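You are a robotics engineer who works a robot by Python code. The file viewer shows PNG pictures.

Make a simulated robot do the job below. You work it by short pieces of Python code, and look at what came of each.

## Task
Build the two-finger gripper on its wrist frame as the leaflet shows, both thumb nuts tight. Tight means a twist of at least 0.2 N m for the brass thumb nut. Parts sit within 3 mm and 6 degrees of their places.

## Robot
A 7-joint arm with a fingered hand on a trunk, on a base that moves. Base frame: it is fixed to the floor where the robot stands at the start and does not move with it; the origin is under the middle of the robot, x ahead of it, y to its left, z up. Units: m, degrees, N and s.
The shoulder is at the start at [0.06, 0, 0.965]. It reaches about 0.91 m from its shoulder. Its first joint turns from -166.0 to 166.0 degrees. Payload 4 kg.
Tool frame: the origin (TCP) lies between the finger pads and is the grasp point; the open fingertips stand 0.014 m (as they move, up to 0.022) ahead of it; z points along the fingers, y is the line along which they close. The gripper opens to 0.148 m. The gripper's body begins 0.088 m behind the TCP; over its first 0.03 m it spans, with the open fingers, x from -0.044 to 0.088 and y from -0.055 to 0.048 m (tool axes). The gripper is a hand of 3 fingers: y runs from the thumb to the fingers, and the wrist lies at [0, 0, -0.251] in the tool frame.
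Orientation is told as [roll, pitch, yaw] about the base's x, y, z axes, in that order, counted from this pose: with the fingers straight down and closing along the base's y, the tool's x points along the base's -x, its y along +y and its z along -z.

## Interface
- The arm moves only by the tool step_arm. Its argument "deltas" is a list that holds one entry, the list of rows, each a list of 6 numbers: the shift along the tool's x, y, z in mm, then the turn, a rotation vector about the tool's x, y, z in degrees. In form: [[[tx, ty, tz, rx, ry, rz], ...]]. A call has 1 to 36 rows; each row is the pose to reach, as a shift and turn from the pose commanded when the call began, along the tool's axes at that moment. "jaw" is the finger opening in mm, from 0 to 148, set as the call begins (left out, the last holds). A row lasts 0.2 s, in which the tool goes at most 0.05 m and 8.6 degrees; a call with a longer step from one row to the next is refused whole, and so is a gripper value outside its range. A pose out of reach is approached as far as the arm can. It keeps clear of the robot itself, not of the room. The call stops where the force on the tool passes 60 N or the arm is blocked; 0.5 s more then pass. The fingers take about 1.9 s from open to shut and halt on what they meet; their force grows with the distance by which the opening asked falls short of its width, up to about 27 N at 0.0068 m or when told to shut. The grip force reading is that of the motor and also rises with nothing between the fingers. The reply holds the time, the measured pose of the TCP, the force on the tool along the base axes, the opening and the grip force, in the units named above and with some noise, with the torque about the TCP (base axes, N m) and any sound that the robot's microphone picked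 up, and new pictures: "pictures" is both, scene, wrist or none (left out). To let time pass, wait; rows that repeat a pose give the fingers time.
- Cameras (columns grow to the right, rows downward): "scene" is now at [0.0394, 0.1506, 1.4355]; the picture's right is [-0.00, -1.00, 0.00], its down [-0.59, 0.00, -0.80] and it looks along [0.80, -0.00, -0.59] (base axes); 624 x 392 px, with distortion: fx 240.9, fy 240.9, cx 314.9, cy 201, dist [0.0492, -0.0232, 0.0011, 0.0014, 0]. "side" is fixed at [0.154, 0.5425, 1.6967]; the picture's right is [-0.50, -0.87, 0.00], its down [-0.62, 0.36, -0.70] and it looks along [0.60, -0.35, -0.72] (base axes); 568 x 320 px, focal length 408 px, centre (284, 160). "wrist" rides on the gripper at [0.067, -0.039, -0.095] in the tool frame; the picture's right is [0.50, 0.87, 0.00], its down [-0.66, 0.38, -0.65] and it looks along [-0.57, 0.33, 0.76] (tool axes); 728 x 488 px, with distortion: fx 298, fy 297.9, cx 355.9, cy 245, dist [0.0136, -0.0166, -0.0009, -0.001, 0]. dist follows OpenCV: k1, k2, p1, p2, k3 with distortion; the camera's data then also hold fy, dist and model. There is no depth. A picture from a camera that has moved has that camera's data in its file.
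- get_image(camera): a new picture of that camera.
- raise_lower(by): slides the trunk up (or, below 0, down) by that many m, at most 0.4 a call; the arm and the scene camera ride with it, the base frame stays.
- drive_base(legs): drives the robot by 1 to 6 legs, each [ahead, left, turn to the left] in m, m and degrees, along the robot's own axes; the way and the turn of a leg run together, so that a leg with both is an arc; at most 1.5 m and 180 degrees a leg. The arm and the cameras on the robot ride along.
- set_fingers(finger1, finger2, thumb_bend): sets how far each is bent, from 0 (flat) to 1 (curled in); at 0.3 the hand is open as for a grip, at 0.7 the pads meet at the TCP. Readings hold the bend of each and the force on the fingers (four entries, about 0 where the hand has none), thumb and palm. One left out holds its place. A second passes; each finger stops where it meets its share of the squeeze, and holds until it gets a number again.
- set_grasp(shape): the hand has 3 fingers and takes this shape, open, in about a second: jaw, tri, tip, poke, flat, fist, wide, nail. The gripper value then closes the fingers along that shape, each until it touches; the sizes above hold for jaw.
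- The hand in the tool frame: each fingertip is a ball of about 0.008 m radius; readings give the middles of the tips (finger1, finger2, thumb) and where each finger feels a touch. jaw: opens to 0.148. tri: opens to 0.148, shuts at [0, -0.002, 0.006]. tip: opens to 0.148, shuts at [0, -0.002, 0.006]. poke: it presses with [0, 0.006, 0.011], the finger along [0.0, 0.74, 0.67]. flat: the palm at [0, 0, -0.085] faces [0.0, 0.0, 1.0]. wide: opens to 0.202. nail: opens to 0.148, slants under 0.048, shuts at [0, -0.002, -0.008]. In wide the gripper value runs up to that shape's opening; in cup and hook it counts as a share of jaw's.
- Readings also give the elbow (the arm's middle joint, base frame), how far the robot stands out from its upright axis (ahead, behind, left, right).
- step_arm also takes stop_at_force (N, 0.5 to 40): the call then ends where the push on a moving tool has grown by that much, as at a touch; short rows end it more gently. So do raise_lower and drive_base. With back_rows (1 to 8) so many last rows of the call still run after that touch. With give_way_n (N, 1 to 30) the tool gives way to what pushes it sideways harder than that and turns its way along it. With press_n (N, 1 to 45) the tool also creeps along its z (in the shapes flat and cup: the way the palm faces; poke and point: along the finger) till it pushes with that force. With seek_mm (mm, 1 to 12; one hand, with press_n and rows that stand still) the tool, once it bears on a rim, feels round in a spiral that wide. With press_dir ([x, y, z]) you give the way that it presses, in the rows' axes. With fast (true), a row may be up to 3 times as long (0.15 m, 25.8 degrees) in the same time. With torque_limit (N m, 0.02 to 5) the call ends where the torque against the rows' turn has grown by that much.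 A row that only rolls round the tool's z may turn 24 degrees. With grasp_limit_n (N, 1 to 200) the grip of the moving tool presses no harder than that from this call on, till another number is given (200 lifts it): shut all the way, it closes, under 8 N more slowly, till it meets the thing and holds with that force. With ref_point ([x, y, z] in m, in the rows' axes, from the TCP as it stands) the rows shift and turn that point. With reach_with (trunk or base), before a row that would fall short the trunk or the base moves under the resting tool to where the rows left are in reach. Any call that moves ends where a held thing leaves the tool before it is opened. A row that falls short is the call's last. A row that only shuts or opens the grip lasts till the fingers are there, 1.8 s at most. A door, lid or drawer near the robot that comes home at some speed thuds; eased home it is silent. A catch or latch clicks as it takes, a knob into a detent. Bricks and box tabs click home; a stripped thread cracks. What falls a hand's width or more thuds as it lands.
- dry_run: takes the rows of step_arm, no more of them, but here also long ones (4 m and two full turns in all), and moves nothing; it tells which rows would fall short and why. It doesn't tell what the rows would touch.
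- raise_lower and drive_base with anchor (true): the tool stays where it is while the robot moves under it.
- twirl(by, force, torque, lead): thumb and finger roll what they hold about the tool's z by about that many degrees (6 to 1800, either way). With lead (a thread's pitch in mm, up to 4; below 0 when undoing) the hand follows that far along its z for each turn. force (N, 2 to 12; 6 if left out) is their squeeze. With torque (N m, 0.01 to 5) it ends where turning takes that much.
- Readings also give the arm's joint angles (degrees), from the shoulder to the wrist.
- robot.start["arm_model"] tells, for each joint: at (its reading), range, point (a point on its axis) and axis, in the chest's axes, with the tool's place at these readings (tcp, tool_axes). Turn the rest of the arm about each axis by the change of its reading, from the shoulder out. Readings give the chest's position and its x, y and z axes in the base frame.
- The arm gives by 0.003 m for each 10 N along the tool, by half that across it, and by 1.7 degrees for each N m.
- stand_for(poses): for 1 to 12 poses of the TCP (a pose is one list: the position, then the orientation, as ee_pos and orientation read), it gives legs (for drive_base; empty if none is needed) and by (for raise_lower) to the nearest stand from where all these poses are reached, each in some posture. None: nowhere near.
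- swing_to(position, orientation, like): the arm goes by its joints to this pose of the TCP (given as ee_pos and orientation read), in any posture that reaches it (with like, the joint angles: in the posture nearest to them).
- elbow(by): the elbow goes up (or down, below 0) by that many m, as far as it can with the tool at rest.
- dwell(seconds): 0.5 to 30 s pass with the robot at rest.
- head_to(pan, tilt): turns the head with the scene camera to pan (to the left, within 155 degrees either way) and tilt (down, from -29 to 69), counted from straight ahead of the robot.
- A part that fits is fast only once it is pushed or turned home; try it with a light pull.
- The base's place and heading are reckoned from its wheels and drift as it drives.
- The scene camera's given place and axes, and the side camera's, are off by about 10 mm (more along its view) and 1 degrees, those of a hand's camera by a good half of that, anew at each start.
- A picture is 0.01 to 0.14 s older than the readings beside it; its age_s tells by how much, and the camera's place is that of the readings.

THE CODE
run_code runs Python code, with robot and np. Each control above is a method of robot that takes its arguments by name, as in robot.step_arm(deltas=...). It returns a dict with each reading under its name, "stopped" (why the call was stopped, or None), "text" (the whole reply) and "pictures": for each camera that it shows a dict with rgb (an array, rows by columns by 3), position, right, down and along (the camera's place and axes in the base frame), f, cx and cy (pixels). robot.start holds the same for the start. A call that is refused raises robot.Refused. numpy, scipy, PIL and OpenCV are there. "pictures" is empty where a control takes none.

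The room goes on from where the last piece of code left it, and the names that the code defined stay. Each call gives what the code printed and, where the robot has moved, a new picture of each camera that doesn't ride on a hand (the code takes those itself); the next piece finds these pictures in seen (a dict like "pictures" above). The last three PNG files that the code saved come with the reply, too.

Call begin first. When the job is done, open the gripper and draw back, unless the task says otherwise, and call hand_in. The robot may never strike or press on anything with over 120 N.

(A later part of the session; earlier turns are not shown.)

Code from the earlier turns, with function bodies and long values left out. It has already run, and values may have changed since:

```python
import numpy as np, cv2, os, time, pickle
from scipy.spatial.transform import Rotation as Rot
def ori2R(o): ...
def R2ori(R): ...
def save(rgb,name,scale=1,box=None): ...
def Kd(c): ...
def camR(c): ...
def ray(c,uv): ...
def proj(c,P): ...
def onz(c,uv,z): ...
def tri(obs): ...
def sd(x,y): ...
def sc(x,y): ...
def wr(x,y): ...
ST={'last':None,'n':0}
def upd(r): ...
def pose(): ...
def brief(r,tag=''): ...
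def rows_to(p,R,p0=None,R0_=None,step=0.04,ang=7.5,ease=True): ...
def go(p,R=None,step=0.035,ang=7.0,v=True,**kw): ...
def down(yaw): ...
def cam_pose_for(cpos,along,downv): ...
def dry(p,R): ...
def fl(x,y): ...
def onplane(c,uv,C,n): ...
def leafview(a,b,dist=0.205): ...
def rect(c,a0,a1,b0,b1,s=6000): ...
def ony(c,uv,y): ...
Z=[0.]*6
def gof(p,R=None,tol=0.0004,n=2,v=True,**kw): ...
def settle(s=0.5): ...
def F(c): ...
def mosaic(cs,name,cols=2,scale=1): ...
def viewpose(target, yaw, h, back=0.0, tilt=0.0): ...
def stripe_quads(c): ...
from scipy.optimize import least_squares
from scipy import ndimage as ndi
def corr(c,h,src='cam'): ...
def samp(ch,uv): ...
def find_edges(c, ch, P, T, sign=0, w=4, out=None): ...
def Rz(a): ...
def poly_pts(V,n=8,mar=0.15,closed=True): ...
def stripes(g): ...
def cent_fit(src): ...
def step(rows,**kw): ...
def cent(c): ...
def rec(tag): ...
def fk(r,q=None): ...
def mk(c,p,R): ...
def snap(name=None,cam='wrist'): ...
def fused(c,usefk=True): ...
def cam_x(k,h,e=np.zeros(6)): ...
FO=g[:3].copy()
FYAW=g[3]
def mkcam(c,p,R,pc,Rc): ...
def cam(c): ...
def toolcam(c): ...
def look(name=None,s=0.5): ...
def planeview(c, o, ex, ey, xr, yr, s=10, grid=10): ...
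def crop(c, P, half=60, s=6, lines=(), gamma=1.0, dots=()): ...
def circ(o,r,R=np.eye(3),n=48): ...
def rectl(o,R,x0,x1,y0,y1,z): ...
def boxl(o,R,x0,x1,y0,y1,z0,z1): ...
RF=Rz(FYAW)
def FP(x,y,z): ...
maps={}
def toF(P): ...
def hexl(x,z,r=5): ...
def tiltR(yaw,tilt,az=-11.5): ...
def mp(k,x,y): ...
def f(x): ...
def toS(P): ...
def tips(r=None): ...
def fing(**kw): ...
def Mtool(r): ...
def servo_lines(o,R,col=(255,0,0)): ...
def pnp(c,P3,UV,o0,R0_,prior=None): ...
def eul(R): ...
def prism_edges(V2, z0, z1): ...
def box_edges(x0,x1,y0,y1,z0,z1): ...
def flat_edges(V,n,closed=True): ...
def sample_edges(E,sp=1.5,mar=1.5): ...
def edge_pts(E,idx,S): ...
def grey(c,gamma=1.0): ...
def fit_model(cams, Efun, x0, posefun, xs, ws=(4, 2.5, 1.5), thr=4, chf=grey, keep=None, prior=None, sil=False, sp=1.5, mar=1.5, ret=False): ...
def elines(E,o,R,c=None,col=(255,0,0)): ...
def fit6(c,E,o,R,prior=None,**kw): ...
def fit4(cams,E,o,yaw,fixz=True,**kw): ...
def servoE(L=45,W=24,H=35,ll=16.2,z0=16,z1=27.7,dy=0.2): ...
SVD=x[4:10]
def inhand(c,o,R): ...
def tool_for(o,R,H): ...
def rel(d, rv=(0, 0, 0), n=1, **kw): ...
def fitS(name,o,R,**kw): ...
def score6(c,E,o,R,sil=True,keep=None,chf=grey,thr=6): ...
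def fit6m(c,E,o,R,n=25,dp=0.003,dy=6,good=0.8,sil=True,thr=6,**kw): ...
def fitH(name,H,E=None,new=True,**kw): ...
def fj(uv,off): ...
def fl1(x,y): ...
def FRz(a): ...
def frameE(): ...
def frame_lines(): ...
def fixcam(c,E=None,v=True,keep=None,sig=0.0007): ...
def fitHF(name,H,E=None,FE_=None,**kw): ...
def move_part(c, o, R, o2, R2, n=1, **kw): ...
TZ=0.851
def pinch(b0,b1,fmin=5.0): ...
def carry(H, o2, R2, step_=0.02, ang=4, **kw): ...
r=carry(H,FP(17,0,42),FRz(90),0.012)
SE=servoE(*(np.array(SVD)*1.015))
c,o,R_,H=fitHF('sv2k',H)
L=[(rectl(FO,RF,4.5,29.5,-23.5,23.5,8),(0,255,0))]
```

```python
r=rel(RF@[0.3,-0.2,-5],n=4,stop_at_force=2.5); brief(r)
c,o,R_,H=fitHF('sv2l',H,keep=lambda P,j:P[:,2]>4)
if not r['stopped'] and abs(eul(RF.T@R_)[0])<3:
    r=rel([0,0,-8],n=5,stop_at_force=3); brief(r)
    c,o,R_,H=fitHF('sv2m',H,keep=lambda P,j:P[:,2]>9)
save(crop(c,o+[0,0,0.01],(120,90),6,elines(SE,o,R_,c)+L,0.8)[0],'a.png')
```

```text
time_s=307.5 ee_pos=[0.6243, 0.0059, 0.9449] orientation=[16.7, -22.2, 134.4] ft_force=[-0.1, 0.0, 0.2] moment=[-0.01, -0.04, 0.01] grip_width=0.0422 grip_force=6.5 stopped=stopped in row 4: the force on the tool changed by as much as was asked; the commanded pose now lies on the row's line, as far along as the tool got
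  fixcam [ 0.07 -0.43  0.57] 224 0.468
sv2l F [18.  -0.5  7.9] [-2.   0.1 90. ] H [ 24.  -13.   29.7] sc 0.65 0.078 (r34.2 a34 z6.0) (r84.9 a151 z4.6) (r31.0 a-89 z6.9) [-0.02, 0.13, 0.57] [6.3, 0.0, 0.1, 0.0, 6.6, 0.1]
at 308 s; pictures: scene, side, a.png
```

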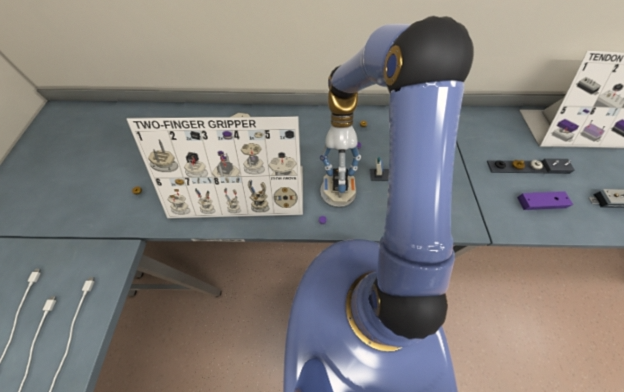

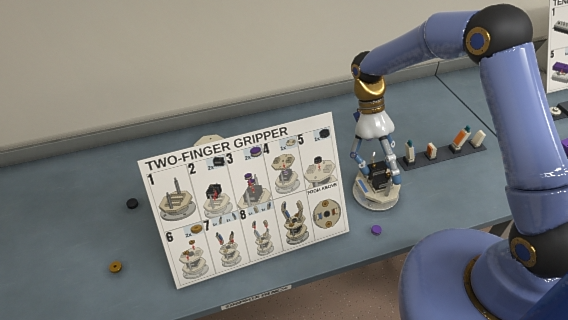

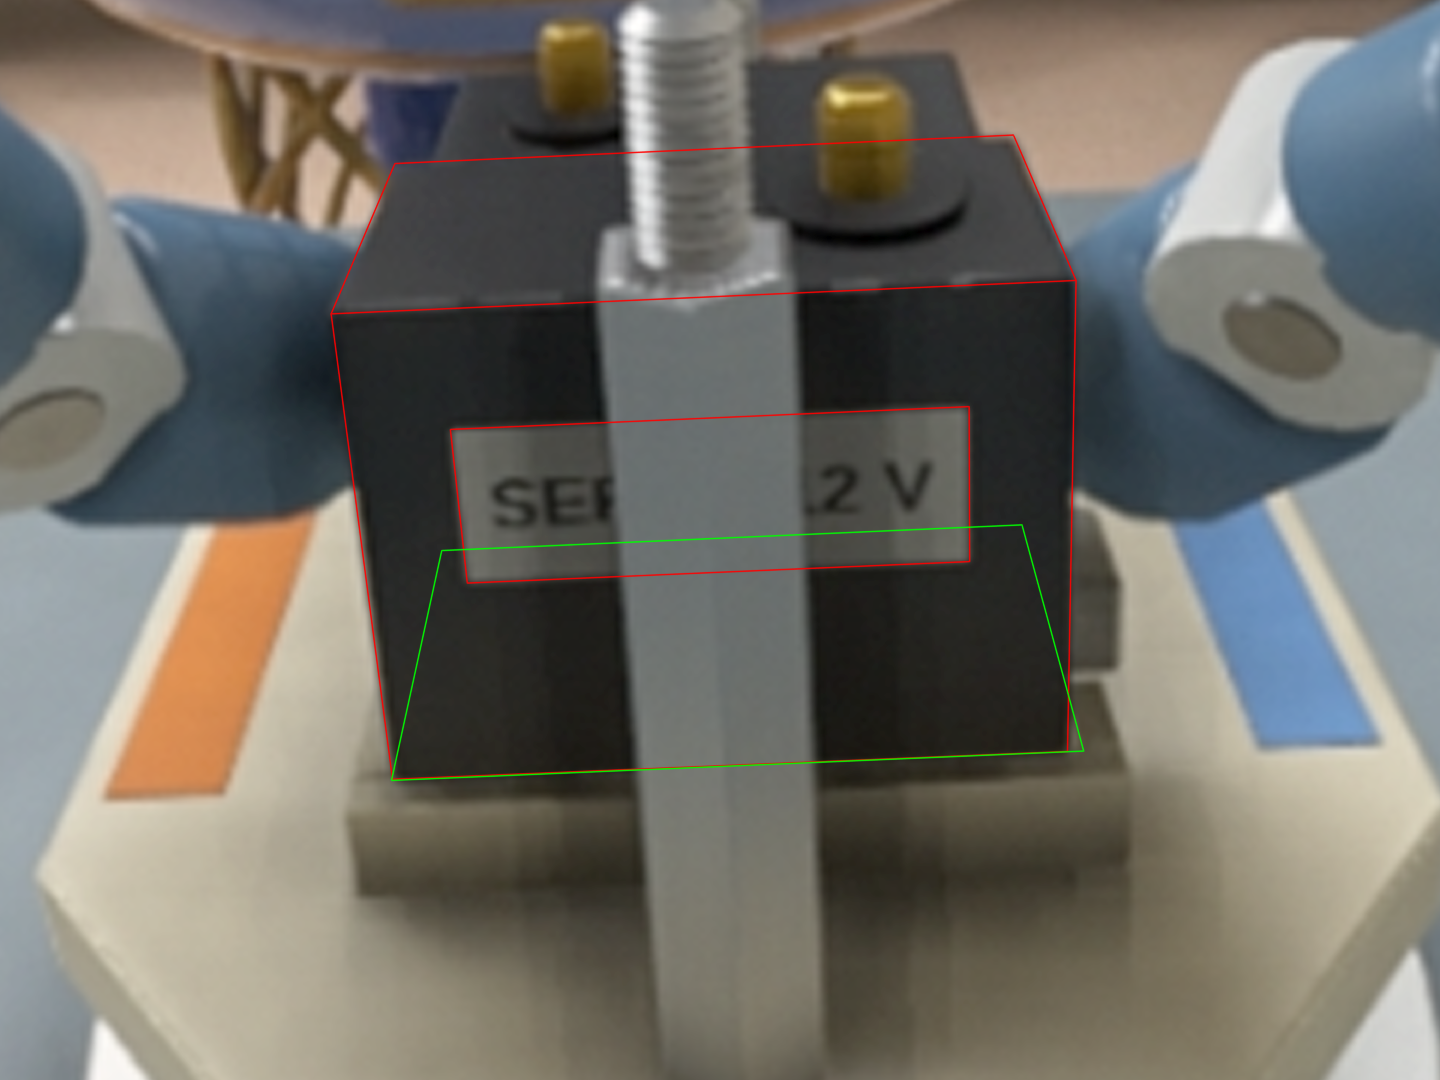

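```python
rel(RF@[-1.3,0.4,0.5],n=1)
c,o,R_,H=fitHF('sv2m',H,keep=lambda P,j:P[:,2]>4)
if toF(o)[0]<17.4:
    r=rel([0,0,-10],n=7,stop_at_force=3); brief(r)
    c,o,R_,H=fitHF('sv2n',H,keep=lambda P,j:P[:,2]>9)
save(crop(c,o+[0,0,0.01],(120,90),6,elines(SE,o,R_,c)+L,0.8)[0],'a.png')
```

```text
fixcam [-0.01 -0.26  0.36] 225 0.504
sv2m F [15.5 -0.5  8.1] [ 0.5  0.5 89.8] H [ 23.3 -12.4  30.3] sc 0.69 0.067 (r34.2 a34 z6.0) (r84.9 a151 z4.6) (r31.0 a-89 z6.9) [-0.19, 0.27, -0.34] [6.2, 0.0, 0.1, 0.0, 6.3, 0.1]
 time_s=311.3 ee_pos=[0.6233, 0.0028, 0.937] orientation=[17.1, -22.2, 134.2] ft_force=[-1.8, -3.2, 1.5] moment=[-0.1, 0.04, -0.04] grip_width=0.0439 grip_force=2.7 stopped=stopped in row 7: the force on the tool changed by as much as was asked; the commanded pose now lies on the row's line, as far along as the tool got
  fixcam [-0.25  0.01  0.31] 172 0.456
sv2n F [16.   0.4  0.4] [ 0.6 -0.2 89.9] H [ 22.9 -14.4  30.2] sc 0.8 0.098 (r33.5 a30 z7.1) (r84.9 a151 z4.6) (r32.7 a-89 z6.2) [-1.86, -3.81, 2.32] [5.9, 0.0, 0.0, 0.1, 3.2, 0.0]
at 312 s; pictures: scene, side, a.png
```

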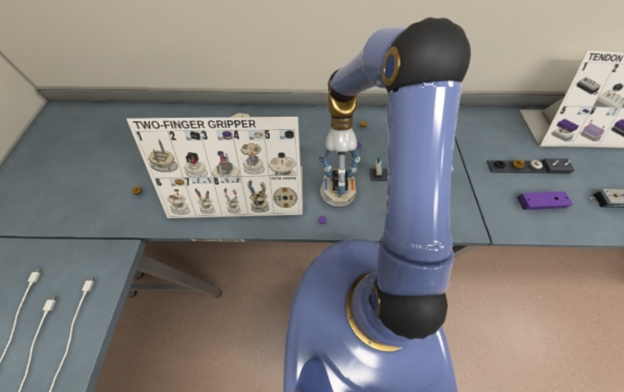

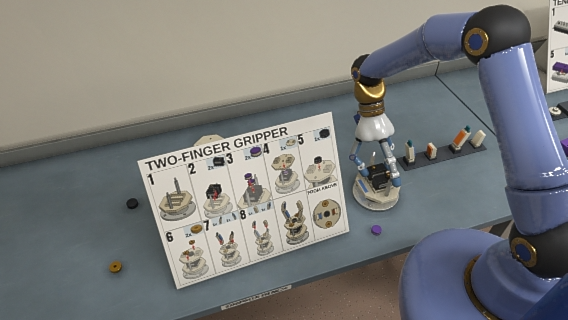

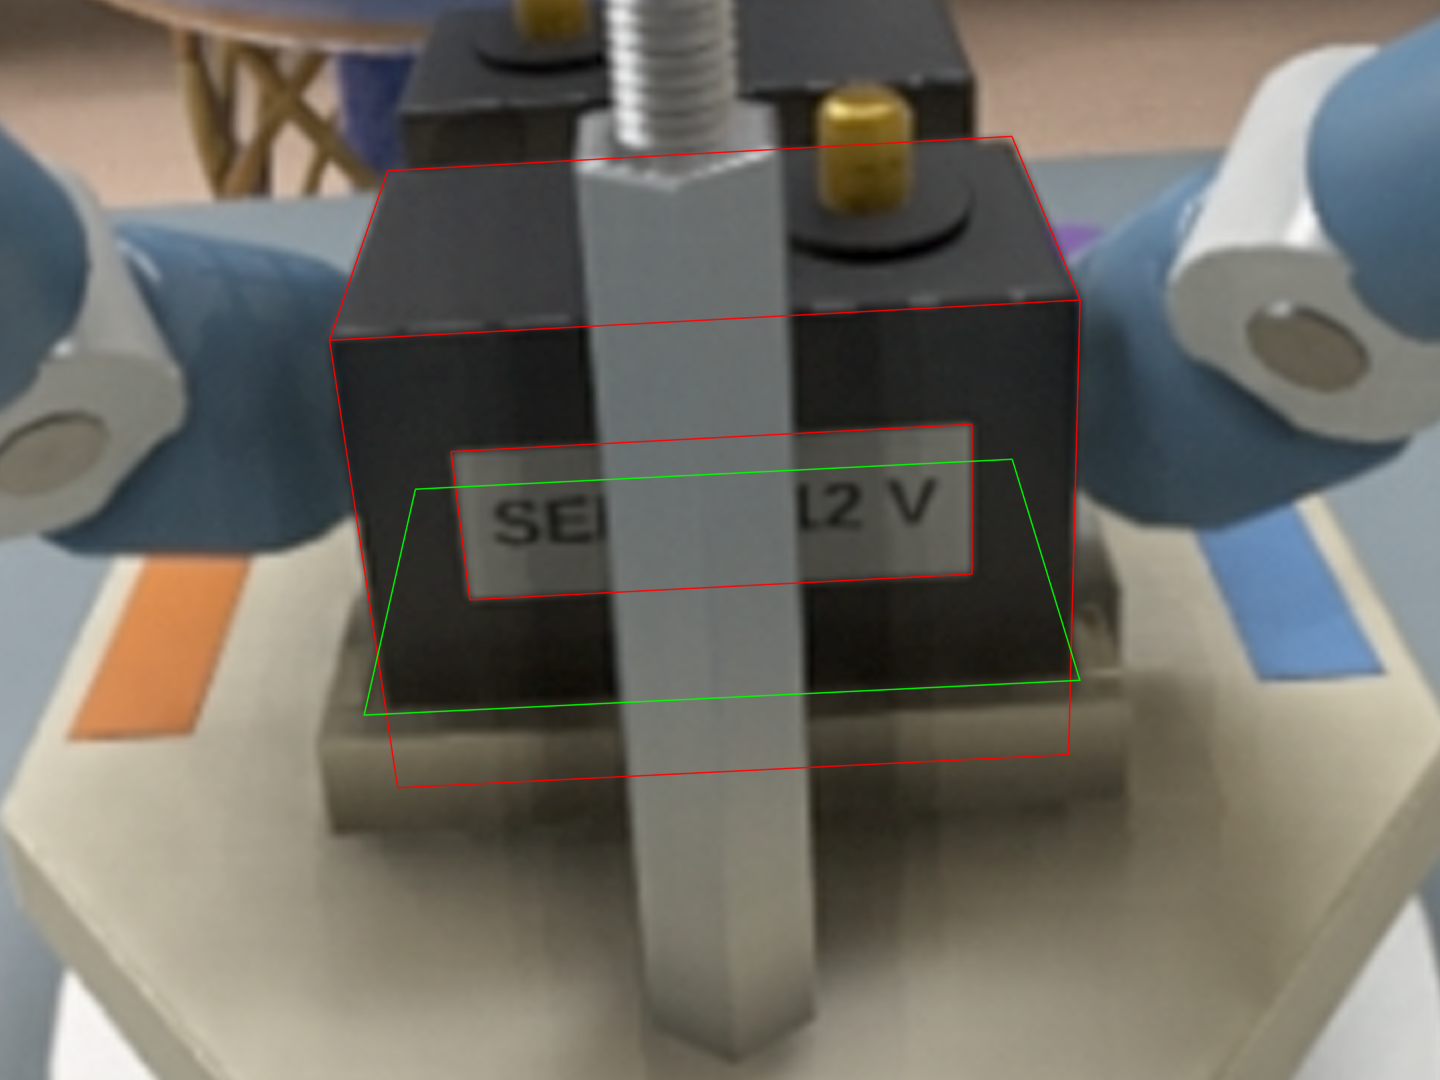

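```python
fing(finger1=0.49,thumb_bend=0.49)
rel([0,0,80],n=5)
step([Z],jaw=120)
ks=[]
for i,(yaw,h,back) in enumerate([(-221,0.11,0.02),(-265,0.11,0.02)]):
    p,R=viewpose(FO,yaw,h,back,0); go(p,R,v=False); look(f'b{i}'); ks.append(f'b{i}')
go(FP(0,-40,190),down(-221),v=False); go(FP(0,-40,190),down(-130),v=False); go(FP(0,-40,190),down(-41),v=False)
for i,(yaw,h,back) in enumerate([(-41,0.11,0.02),(40,0.11,0.02)],2):
    p,R=viewpose(FO,yaw,h,back,0); go(p,R,v=False); look(f'b{i}'); ks.append(f'b{i}')
cams=[fixcam(cam(k)) for k in ks]
SB=box_edges(-23,23,-11.9,11.9,0,35.3); L=[]
for x,a in [(-17,-90),(17,90)]:
    o,yaw,info=fit4(cams,SB,FP(x,0,1),FYAW+a,fixz=False,thr=8,sil=True,keep=lambda P,j:P[:,2]>12); print(toF(o),yaw-FYAW,info['med'],info['n'])
ims=[]
for k,c in zip(ks,cams):
    im,maps[k]=crop(c,FP(0,0,35),(72,72),5,[circ(FP(-17,-11,44.5),0.003),circ(FP(17,11,44.5),0.003)],0.8); ims.append(im)
mosaic(ims,'a.png')
```

```text
{'finger1': 0.49, 'thumb_bend': 0.49} [0.48, 0.28, 0.44] (r48.2 a30 z6.2) (r84.9 a151 z4.6) (r47.3 a-90 z5.7) [0.0, 0.0, 0.0, 0.1, 0.1, 0.1] 0.0669 0.0 None
  fixcam [0.83 0.35 1.19] 278 0.196
  fixcam [0.52 0.39 1.52] 261 0.124
  fixcam [0.3  0.07 0.3 ] 302 0.145
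  fixcam [ 0.29 -0.69  1.26] 259 0.202
[-17.4579  -0.2557   0.4281] -89.76338092462676 0.1975661338595861 315
[17.2853  0.5211  0.1486] 90.59994635386484 0.2540506717111074 283
at 332 s; pictures: scene, side, a.png
```

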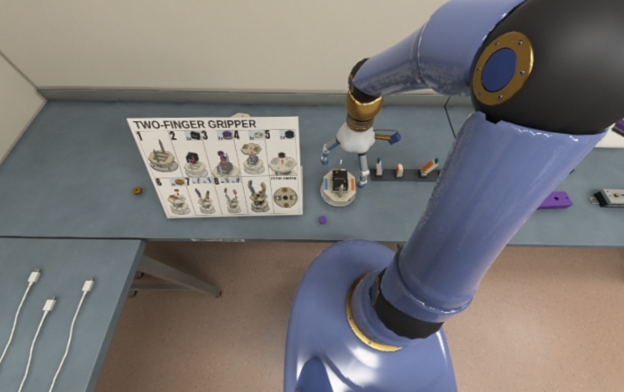

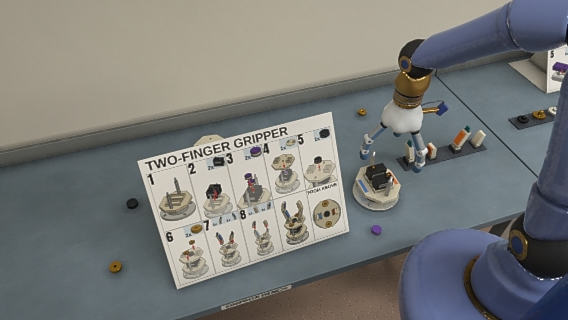

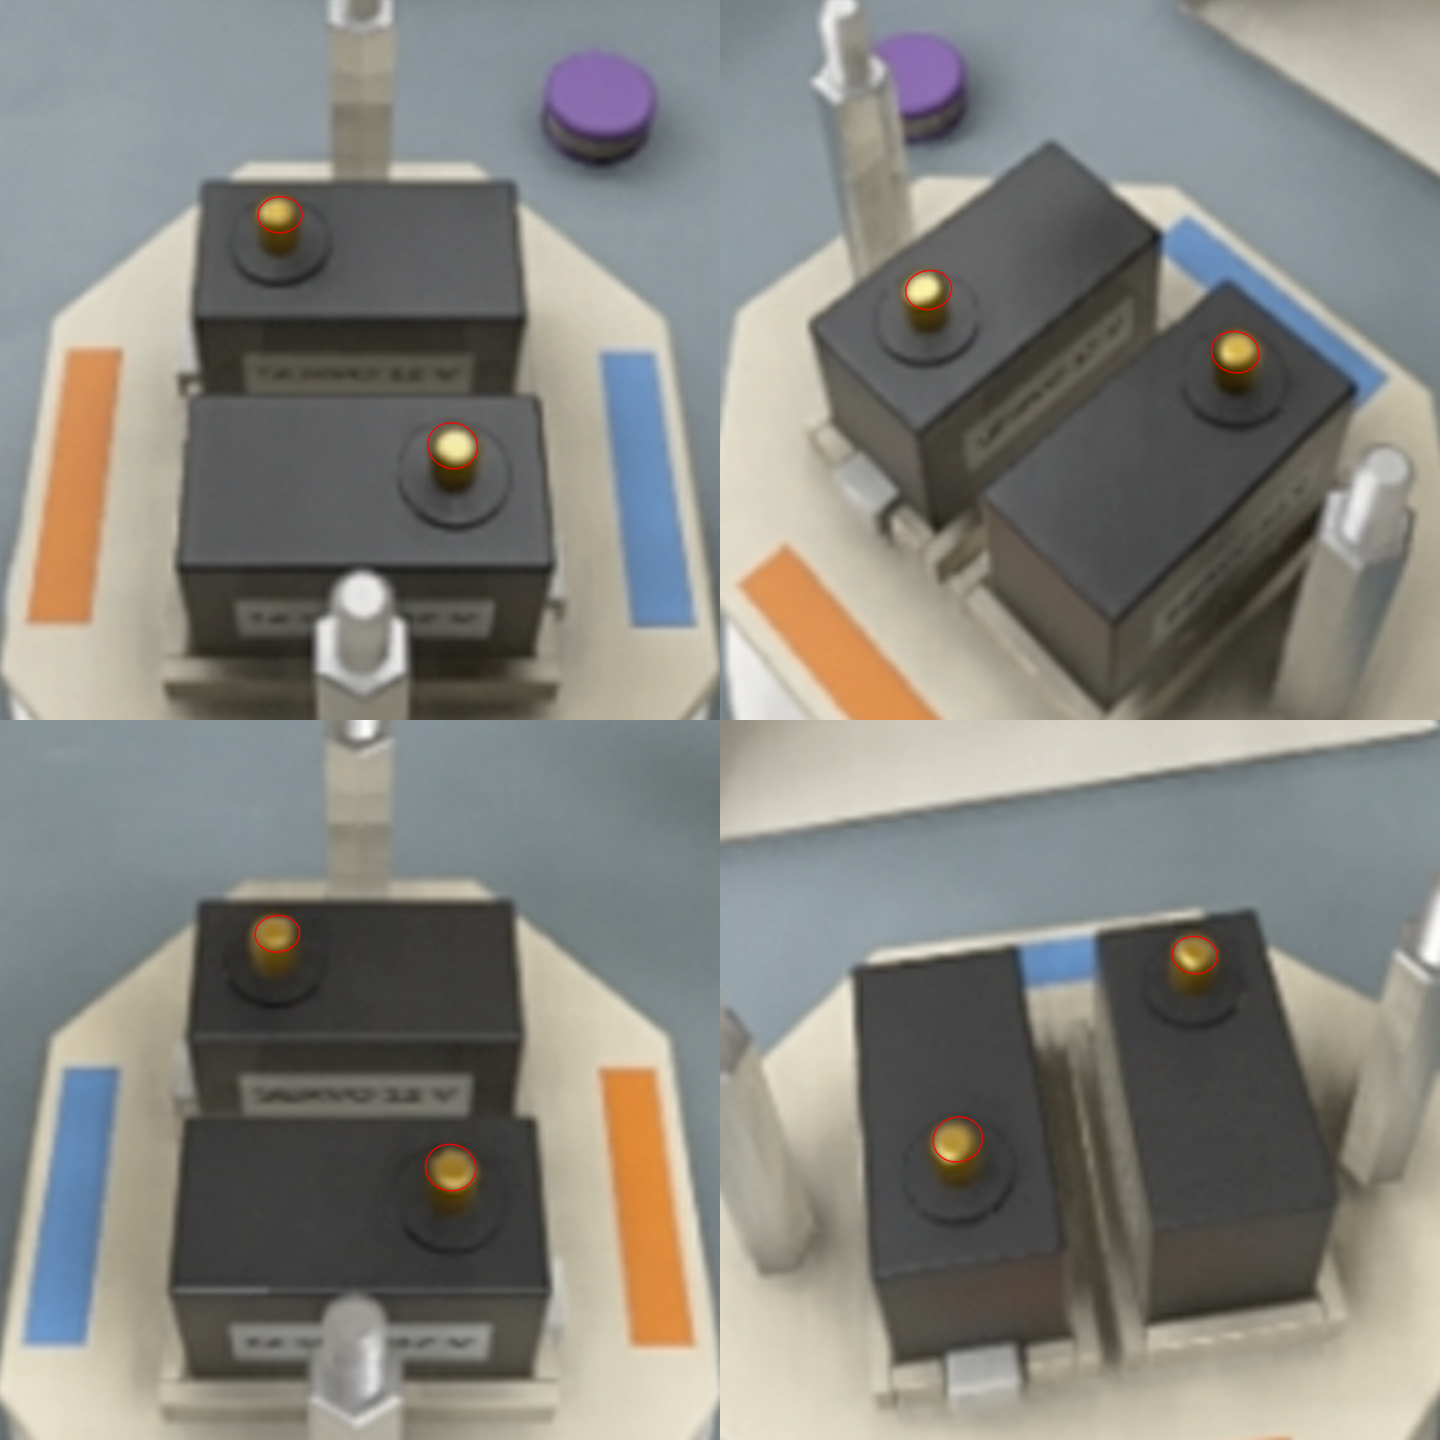

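```python
P2=np.array([0.792,-0.112,0.856])
go([0.70,-0.07,1.03],down(-5),v=False,jaw=70)
for nm,yaw,h,back,tl in [('sp2a',-5,0.05,0.02,0),('sp2b',-60,0.035,0.04,15)]:
    p,R=viewpose(P2,yaw,h,back,tl); go(p,R,v=False); look(nm)
ims=[]
for k in ['sp2a','sp2b']:
    im,maps[k]=crop(cam(k),P2,45,8,gamma=0.8); ims.append(im)
mosaic(ims,'a.png')
```

```text
at 339 s; pictures: scene, side, a.png
```

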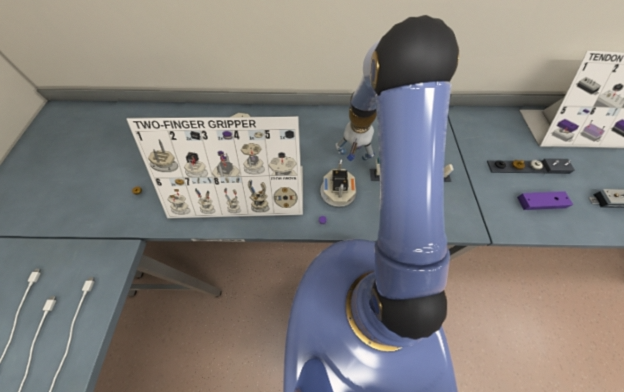

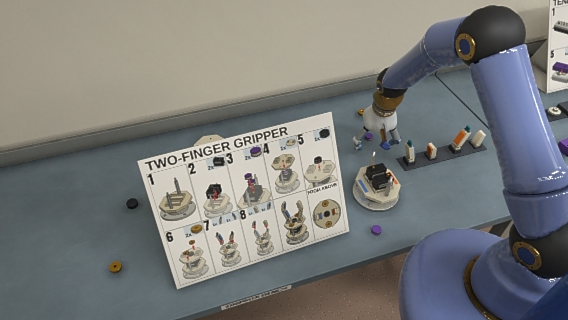

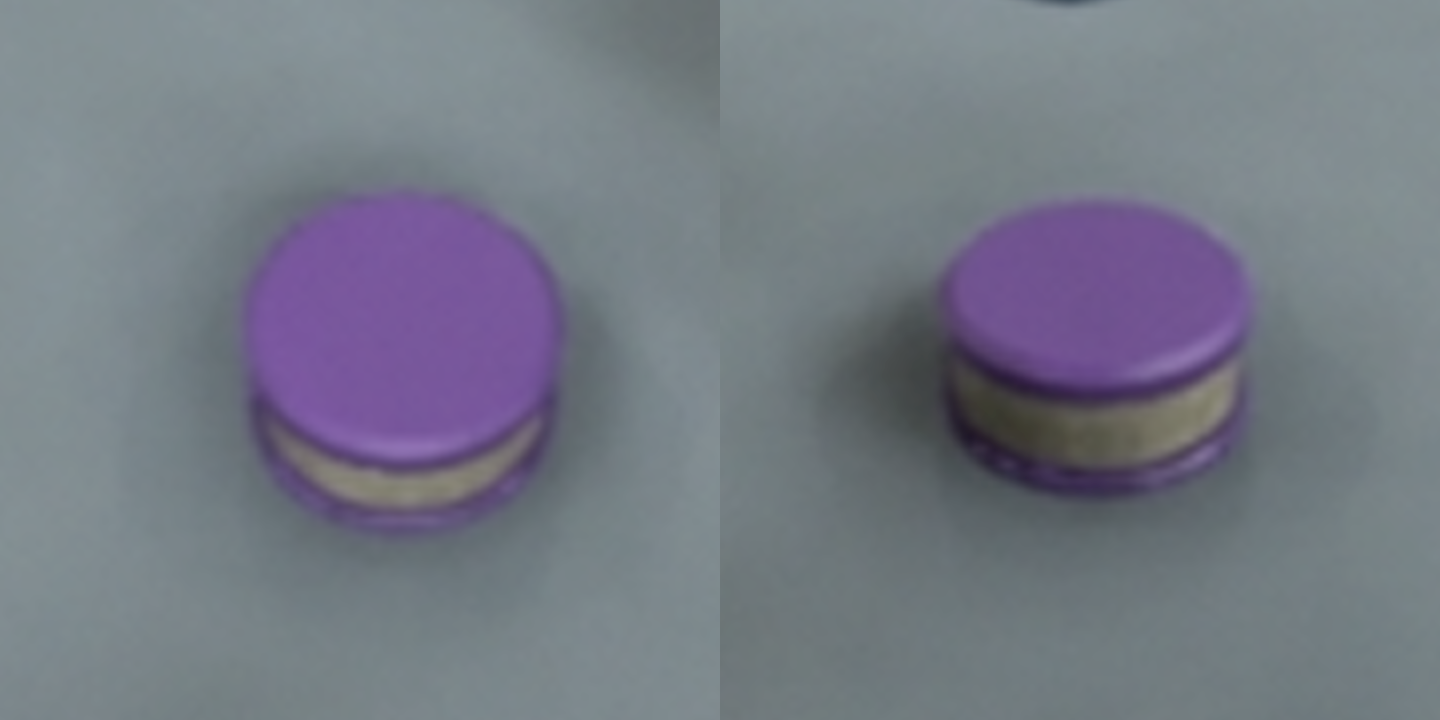

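```python
lib10=r'''
def cylE(r,z0,z1,n=36):
    a=np.arange(n)*2*np.pi/n; rr=r/np.cos(np.pi/n)
    return [e for e in prism_edges(np.c_[rr*np.cos(a),rr*np.sin(a)],z0,z1) if abs(e[0][2]-e[1][2])<1e-9]
def purple(c):
    im=c['rgb'].astype(float); return (im[...,0]+im[...,2])/2-im[...,1]
def brass(c):
    im=c['rgb'].astype(float); return im[...,0]-im[...,2]
def blob(c,ch,th,near,rad=60):
    lab,n_=ndi.label(ch>th); q=proj(c,near)[0]; best=None
    for i,sl in enumerate(ndi.find_objects(lab),1):
        mk=lab[sl]==i
        if mk.sum()<25: continue
        ys,xs=np.nonzero(mk); uv=np.array([xs.mean()+sl[1].start,ys.mean()+sl[0].start]); d=np.linalg.norm(uv-q)
        if d<rad and (best is None or mk.sum()>best[0]): best=(mk.sum(),uv)
    return best[1]
def fit_cyl(cams,E,o,chf,fixz=True,thr=3,ws=(4,2.5,1.5),**kw):
    pf=lambda x,j:(np.r_[x[:2],o[2] if fixz else x[2]],np.eye(3))
    x,info=fit_model(cams,lambda x:E,o[:2] if fixz else o,pf,[.001]*(2 if fixz else 3),chf=chf,thr=thr,sil=True,ws=ws,**kw)
    return pf(x,0)[0],info
'''
open('lib10.py','w').write(lib10); exec(lib10)
cams=[cam('sp2a'),cam('sp2b')]
o=onz(cams[0],blob(cams[0],purple(cams[0]),15,P2),0.858); o[2]=0.8505; print(o)
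x,info=fit_model(cams,lambda x:cylE(x[3],0,x[4]),np.r_[o,10.5,11],lambda x,j:(x[:3],np.eye(3)),[.001]*3+[1,1],ws=(5,3,2),thr=3,chf=purple,sil=True); print(x,info['n'],info['med'])
SPX=x
mosaic([crop(c,x[:3]+[0,0,0.005],45,8,elines(cylE(x[3],0,x[4]),x[:3],np.eye(3),c))[0] for c in cams],'a.png')
```

```text
[ 0.7932 -0.1152  0.8505]
[ 0.7942 -0.1147  0.8523 11.4079  8.4768] 66 0.16410855997100682
at 339 s; pictures: a.png
```

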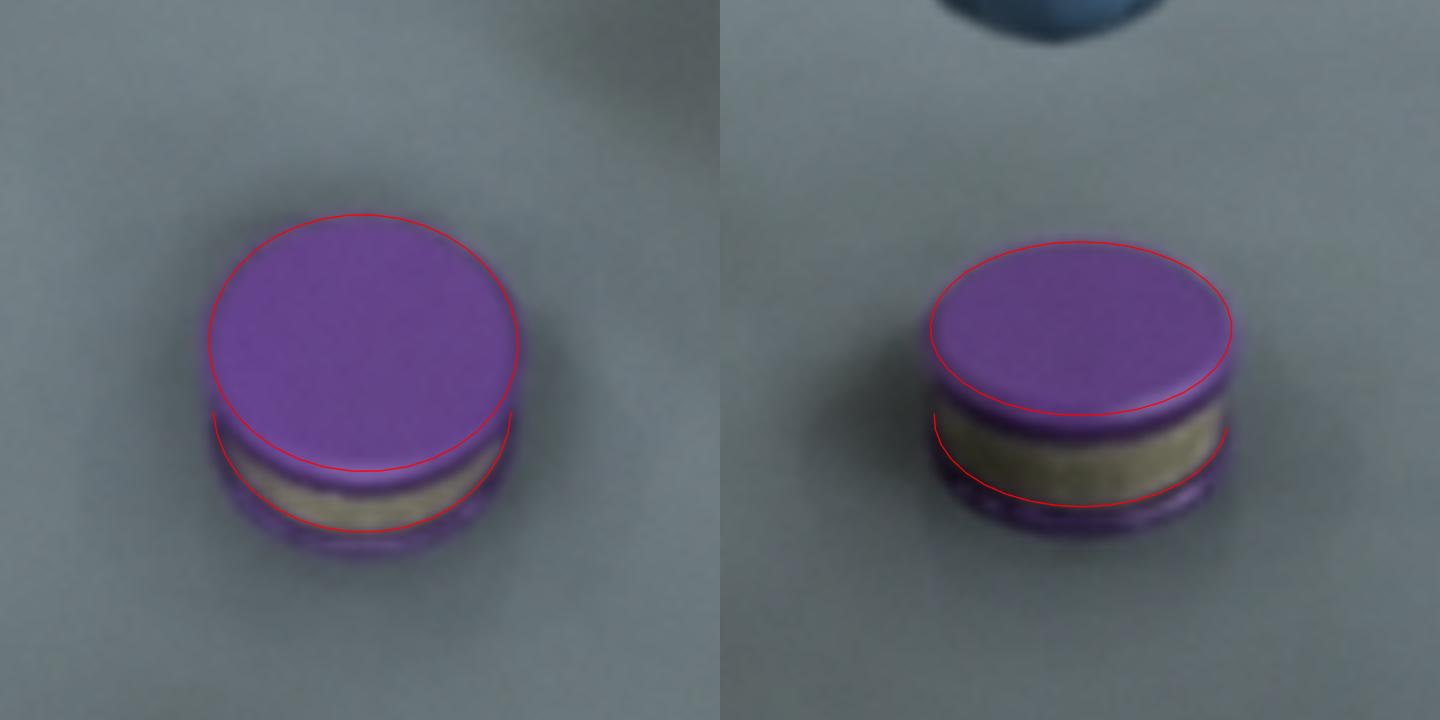

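```python
lib11=r'''
def cyl_sil(c,o,R,r,z0,z1,n=48):
    a=np.arange(n)*2*np.pi/n; N=np.c_[np.cos(a),np.sin(a),0*a]; T=np.c_[-np.sin(a),np.cos(a),0*a]
    V=R.T@(c['position']-o)*1000; d=(V[None]-N*r)[:,:2]; d=np.sum(d*N[:,:2],1)/np.linalg.norm(d,axis=1)
    top=d<0.1; bot=d>0.25
    return np.r_[N[top],N[bot]],np.r_[T[top],T[bot]],np.r_[np.ones(top.sum()),np.zeros(bot.sum())]
def fit_sil(cams,x0,unpack,xs,chf,sign=-1,ws=(4,2.5,1.5),thr=3,prior=None,keep=None):
    # unpack(x,j)->(o,R,r,z0,z1)
    x=np.array(x0,float);chs=[chf(c) for c in cams]
    def pts(x,j,N,top):
        o,R,r,z0,z1=unpack(x,j); return o+(N*r+np.outer(z0+(z1-z0)*top,[0,0,1]))/1000@R.T
    for w in ws:
        ob=[]
        for j,c in enumerate(cams):
            o,R,r,z0,z1=unpack(x,j);N,T,top=cyl_sil(c,o,R,r,z0,z1)
            if keep is not None: k=keep(N,top,j);N,T,top=N[k],T[k],top[k]
            uv,nn,b=find_edges(c,chs[j],pts(x,j,N,top),T@R.T,sign,w,N@R.T);g=b>thr
            ob.append((N[g],top[g],uv[g],nn[g]))
        f=lambda x:np.concatenate([np.sum((proj(c,pts(x,j,ob[j][0],ob[j][1]))-ob[j][2])*ob[j][3],1) for j,c in enumerate(cams)]+([prior(x)] if prior else []))
        s=least_squares(f,x,x_scale=xs,loss='cauchy',f_scale=max(0.3,w/5));x=s.x
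    return x,dict(n=len(s.fun),med=round(float(np.median(np.abs(s.fun))),3))
def cyl_lines(o,R,r,z0,z1,col=(255,0,0)): return [(circ(o+R@[0,0,z/1000],r/1000,R),col) for z in (z0,z1)]
I3=np.eye(3)
'''
open('lib11.py','w').write(lib11); exec(lib11)
x,info=fit_sil(cams,np.r_[SPX[:2],0.8505,11.7,11],lambda x,j:(x[:3],I3,x[3],0,x[4]),[.001]*3+[1,1],purple,thr=2); print(x,info)
SPX=x
R=down(-5.6); step([Z],jaw=44)
pg=np.r_[x[:2],TZ+0.0155]
gof(pg+[0,0,0.02],R); r=gof(pg,R,stop_at_force=3); print(tips())
c=look('sp2c')
x2,info=fit_sil([c],x[:3],lambda y,j:(y[:3],I3,x[3],0,x[4]),[.001]*3,purple,thr=2,prior=lambda y:[(y[2]-0.8505)/0.0007]); print(x2,info,c['tool'][0])
save(crop(c,x2+[0,0,0.005],(90,70),7,cyl_lines(x2,I3,x[3],0,x[4]))[0],'a.png')
```

```text
[ 0.7938 -0.1149  0.8499 11.8871 10.577 ] {'n': 92, 'med': 0.167}
gof time_s=342.9 ee_pos=[0.7927, -0.1154, 0.8887] orientation=[0.4, 0.3, -5.5] ft_force=[-0.9, 0.2, -0.8] moment=[-0.01, 0.0, -0.04] grip_width=0.0441 grip_force=0.0 stopped=None
gof time_s=345.6 ee_pos=[0.7942, -0.1143, 0.8662] orientation=[0.4, 0.3, -5.9] ft_force=[0.4, 0.2, -0.9] moment=[-0.01, -0.04, -0.01] grip_width=0.0441 grip_force=0.1 stopped=None
(r29.6 a32 z6.4) (r30.8 a150 z6.1) (r30.2 a-89 z5.9)
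[ 0.7942 -0.1143  0.8492] {'n': 46, 'med': 0.107} [ 0.7936 -0.1143  0.8659]
at 346 s; pictures: scene, side, a.png
```

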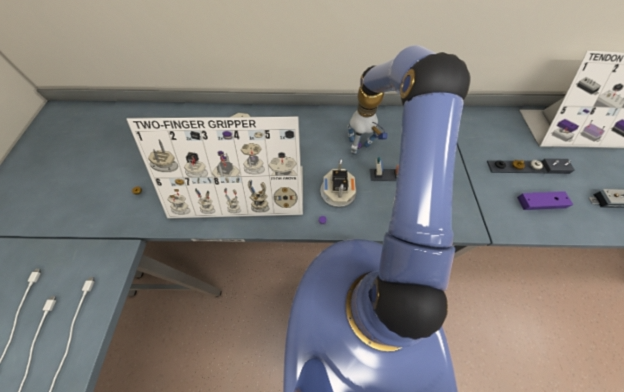

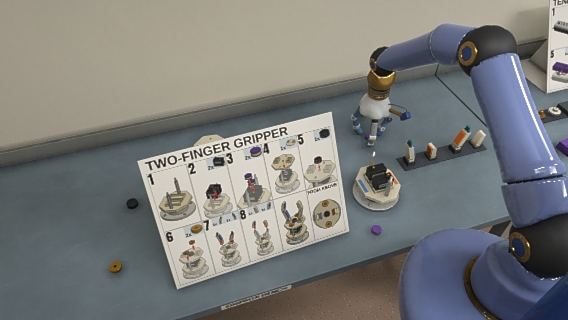

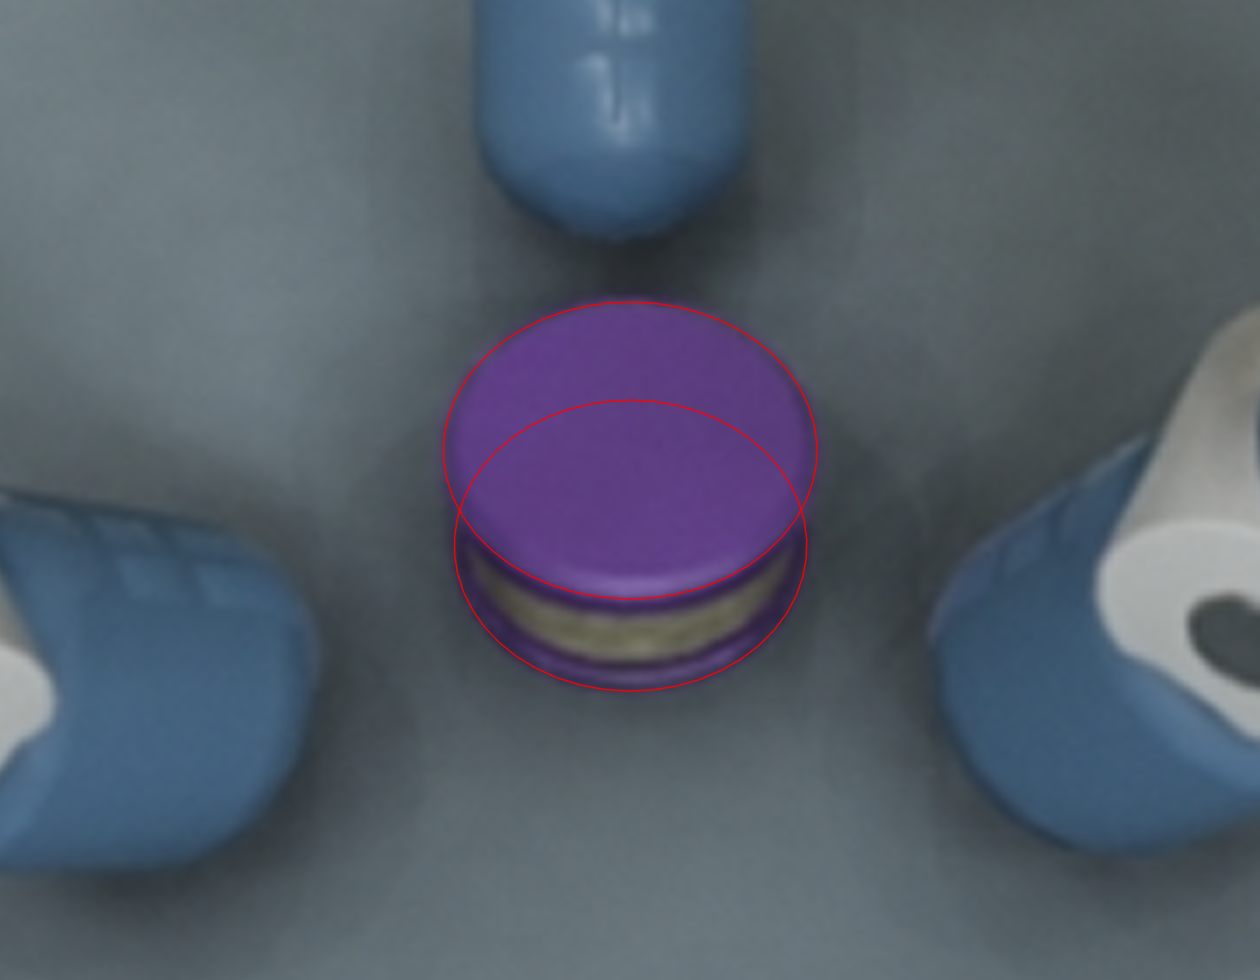

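```python
r=step([Z]*5,press_n=2); brief(r); print(r.get('mean force'),tips())
r=step([Z]*6,jaw=0,grasp_limit_n=10); brief(r); print(tips(),r['finger forces'],r.get('touch'))
c=look('sp2d')
rel([0,0,16],n=2)
c2=look('sp2e'); print(tips(),ST['last']['finger forces'],ST['last'].get('touch'))
SPR,SPH=SPX[3],SPX[4]
def fit_held_cyl(c,r,h,chf,o0,thr=2,sign=-1,keep=None,tilt=True,zs=0.002):
    tcam=toolcam(c); Rf=np.diag([1,-1,-1.])
    un=lambda y,j:(y[:3],Rot.from_rotvec([y[3],y[4],0]).as_matrix()@Rf,r,0,h)
    y,info=fit_sil([tcam],np.r_[o0,0,0],un,[.001]*3+[.02]*2,chf,sign=sign,thr=thr,keep=keep,prior=lambda y:np.r_[(y[2]-o0[2])/zs,y[3:]/(0.05 if tilt else 0.002)])
    print('held',(y[:3]*1000).round(2),np.degrees(y[3:]).round(1),info)
    return un(y,0)[:2],tcam
Hs=[]
ims=[]
for cc in (c,c2):
    H,tcam=fit_held_cyl(cc,SPR,SPH,purple,np.array([0,0,0.0145]))
    ims.append(crop(tcam,H[0],(50,50),7,cyl_lines(*H,SPR,0,SPH))[0])
mosaic(ims,'a.png')
```

```text
time_s=347.2 ee_pos=[0.7931, -0.1143, 0.8652] orientation=[0.3, 0.2, -5.9] ft_force=[-1.8, -1.3, 2.0] moment=[-0.08, 0.04, -0.01] grip_width=0.0444 grip_force=0.1 stopped=None
[-0.23, -0.3, 1.21] (r29.6 a32 z6.4) (r30.8 a150 z6.1) (r30.2 a-89 z5.9)
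 time_s=348.9 ee_pos=[0.7932, -0.1144, 0.8648] orientation=[0.3, 0.3, -5.9] ft_force=[0.0, -0.4, 2.2] moment=[-0.02, 0.01, -0.01] grip_width=0.0213 grip_force=9.8 stopped=None
(r18.9 a31 z4.3) (r17.2 a151 z4.6) (r15.7 a-90 z5.3) [8.2, 8.5, 0.0, 0.1, 10.1, 0.0] [[0.0113, 0.0068, 0.0049], [-0.0098, 0.0063, 0.0055], [-0.0001, -0.0112, 0.0067]]
(r18.9 a31 z4.3) (r17.4 a152 z5.2) (r15.7 a-90 z5.3) [8.4, 8.8, 0.0, 0.0, 7.9, 0.0] [[0.011, 0.007, 0.0049], [-0.0103, 0.0057, 0.005], [0.0, -0.0107, 0.0047]]
held [ 0.42  0.92 14.75] [ 0.  -0.2] {'n': 43, 'med': 0.091}
held [ 0.42  0.97 14.76] [ 0.3 -0.5] {'n': 43, 'med': 0.095}
at 351 s; pictures: scene, side, a.png
```

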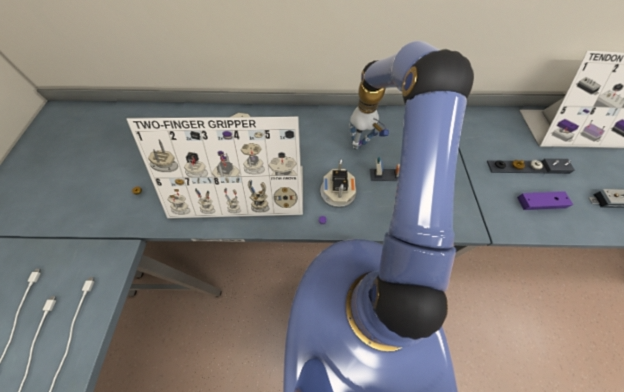

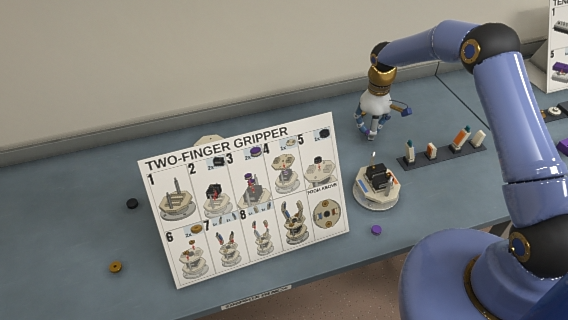

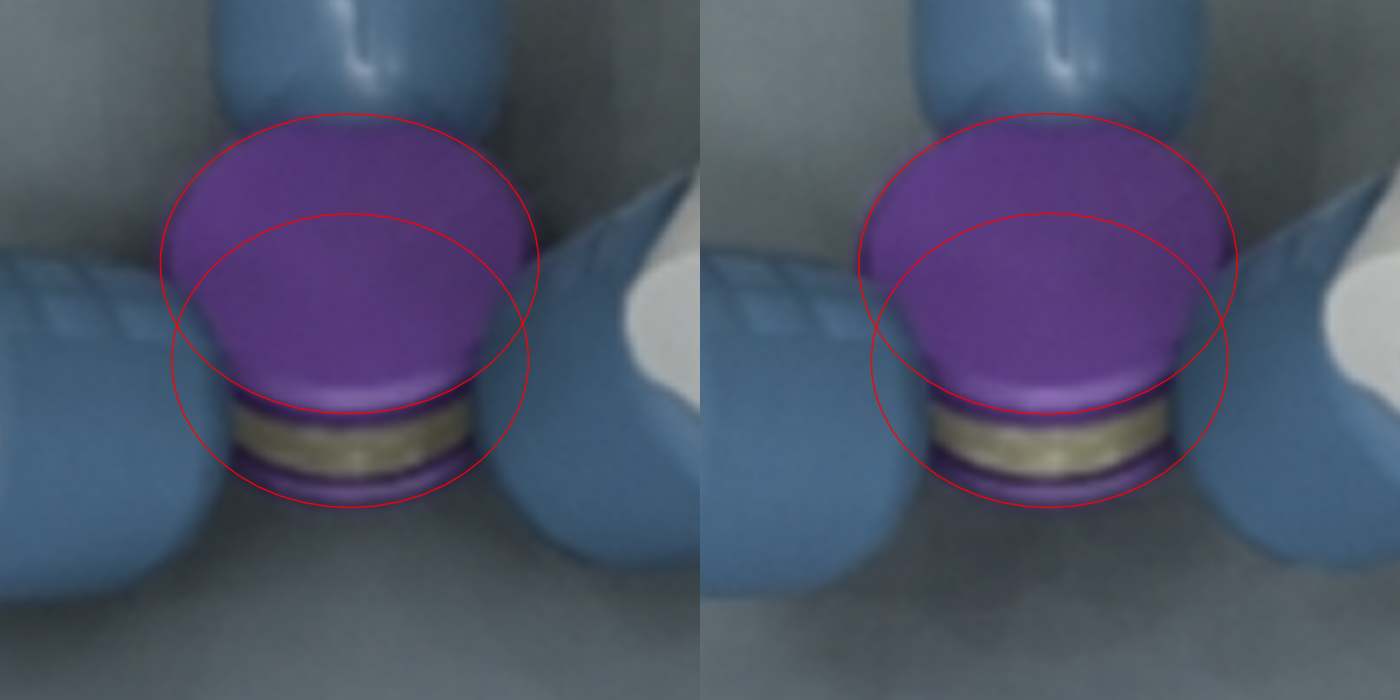

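```python
def tool_for_axis(o,H,yaw):
    # tool pose with the held round part upright at o, the tool at about this yaw
    Rt=down(yaw); a=Rt@H[1][:,2]; Rt=Rot.align_vectors([[0,0,1]],[a])[0].as_matrix()@Rt
    return np.array(o)-Rt@H[0],Rt
def part_now(c,H): pt,Rt=c['tool']; return pt+Rt@H[0],Rt@H[1]
def shift_to(c,H,target,n=2,**kw):
    o,R=part_now(c,H); return rel((np.array(target)-o)*1000,n=n,**kw)
H=(H[0],np.diag([1,-1,-1.]))
SH_FAR=(17.2,11.2); SH_NEAR=(-17.3,-11.2)
p,R=pose(); go(p+[0,0,0.12],R,v=False)
p,R=tool_for_axis(FP(*SH_FAR,100),H,-5.6); go(p,R,v=False)
p,R=tool_for_axis(FP(*SH_FAR,68),H,-5.6); gof(p,R,step=0.015)
c=fixcam(look('sp2f')); o,R_=part_now(c,H); print(toF(o),eul(R_))
H2,_=fit_held_cyl(c,SPR,SPH,purple,H[0])
L=cyl_lines(o,R_,SPR,0,SPH)+[(circ(FP(*SH_FAR,44.5),0.003),(0,255,0)),(circ(FP(*SH_NEAR,44.5),0.003),(0,255,0))]
save(crop(c,FP(*SH_FAR,45),(120,90),6,L)[0],'a.png')
```

```text
gof time_s=355.9 ee_pos=[0.6347, 0.0117, 0.9792] orientation=[0.2, 0.1, -5.4] ft_force=[0.0, 0.3, 0.1] moment=[-0.01, -0.01, -0.02] grip_width=0.0208 grip_force=9.8 stopped=None
  fixcam [ 0.25 -0.5   1.39] 289 0.137
[17.0064 11.6241 68.1032] [ -0.2406   0.0021 174.5755]
held [-0.13  0.75 14.66] [ 1.6 -3.4] {'n': 43, 'med': 0.141}
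at 356 s; pictures: scene, side, a.png
```

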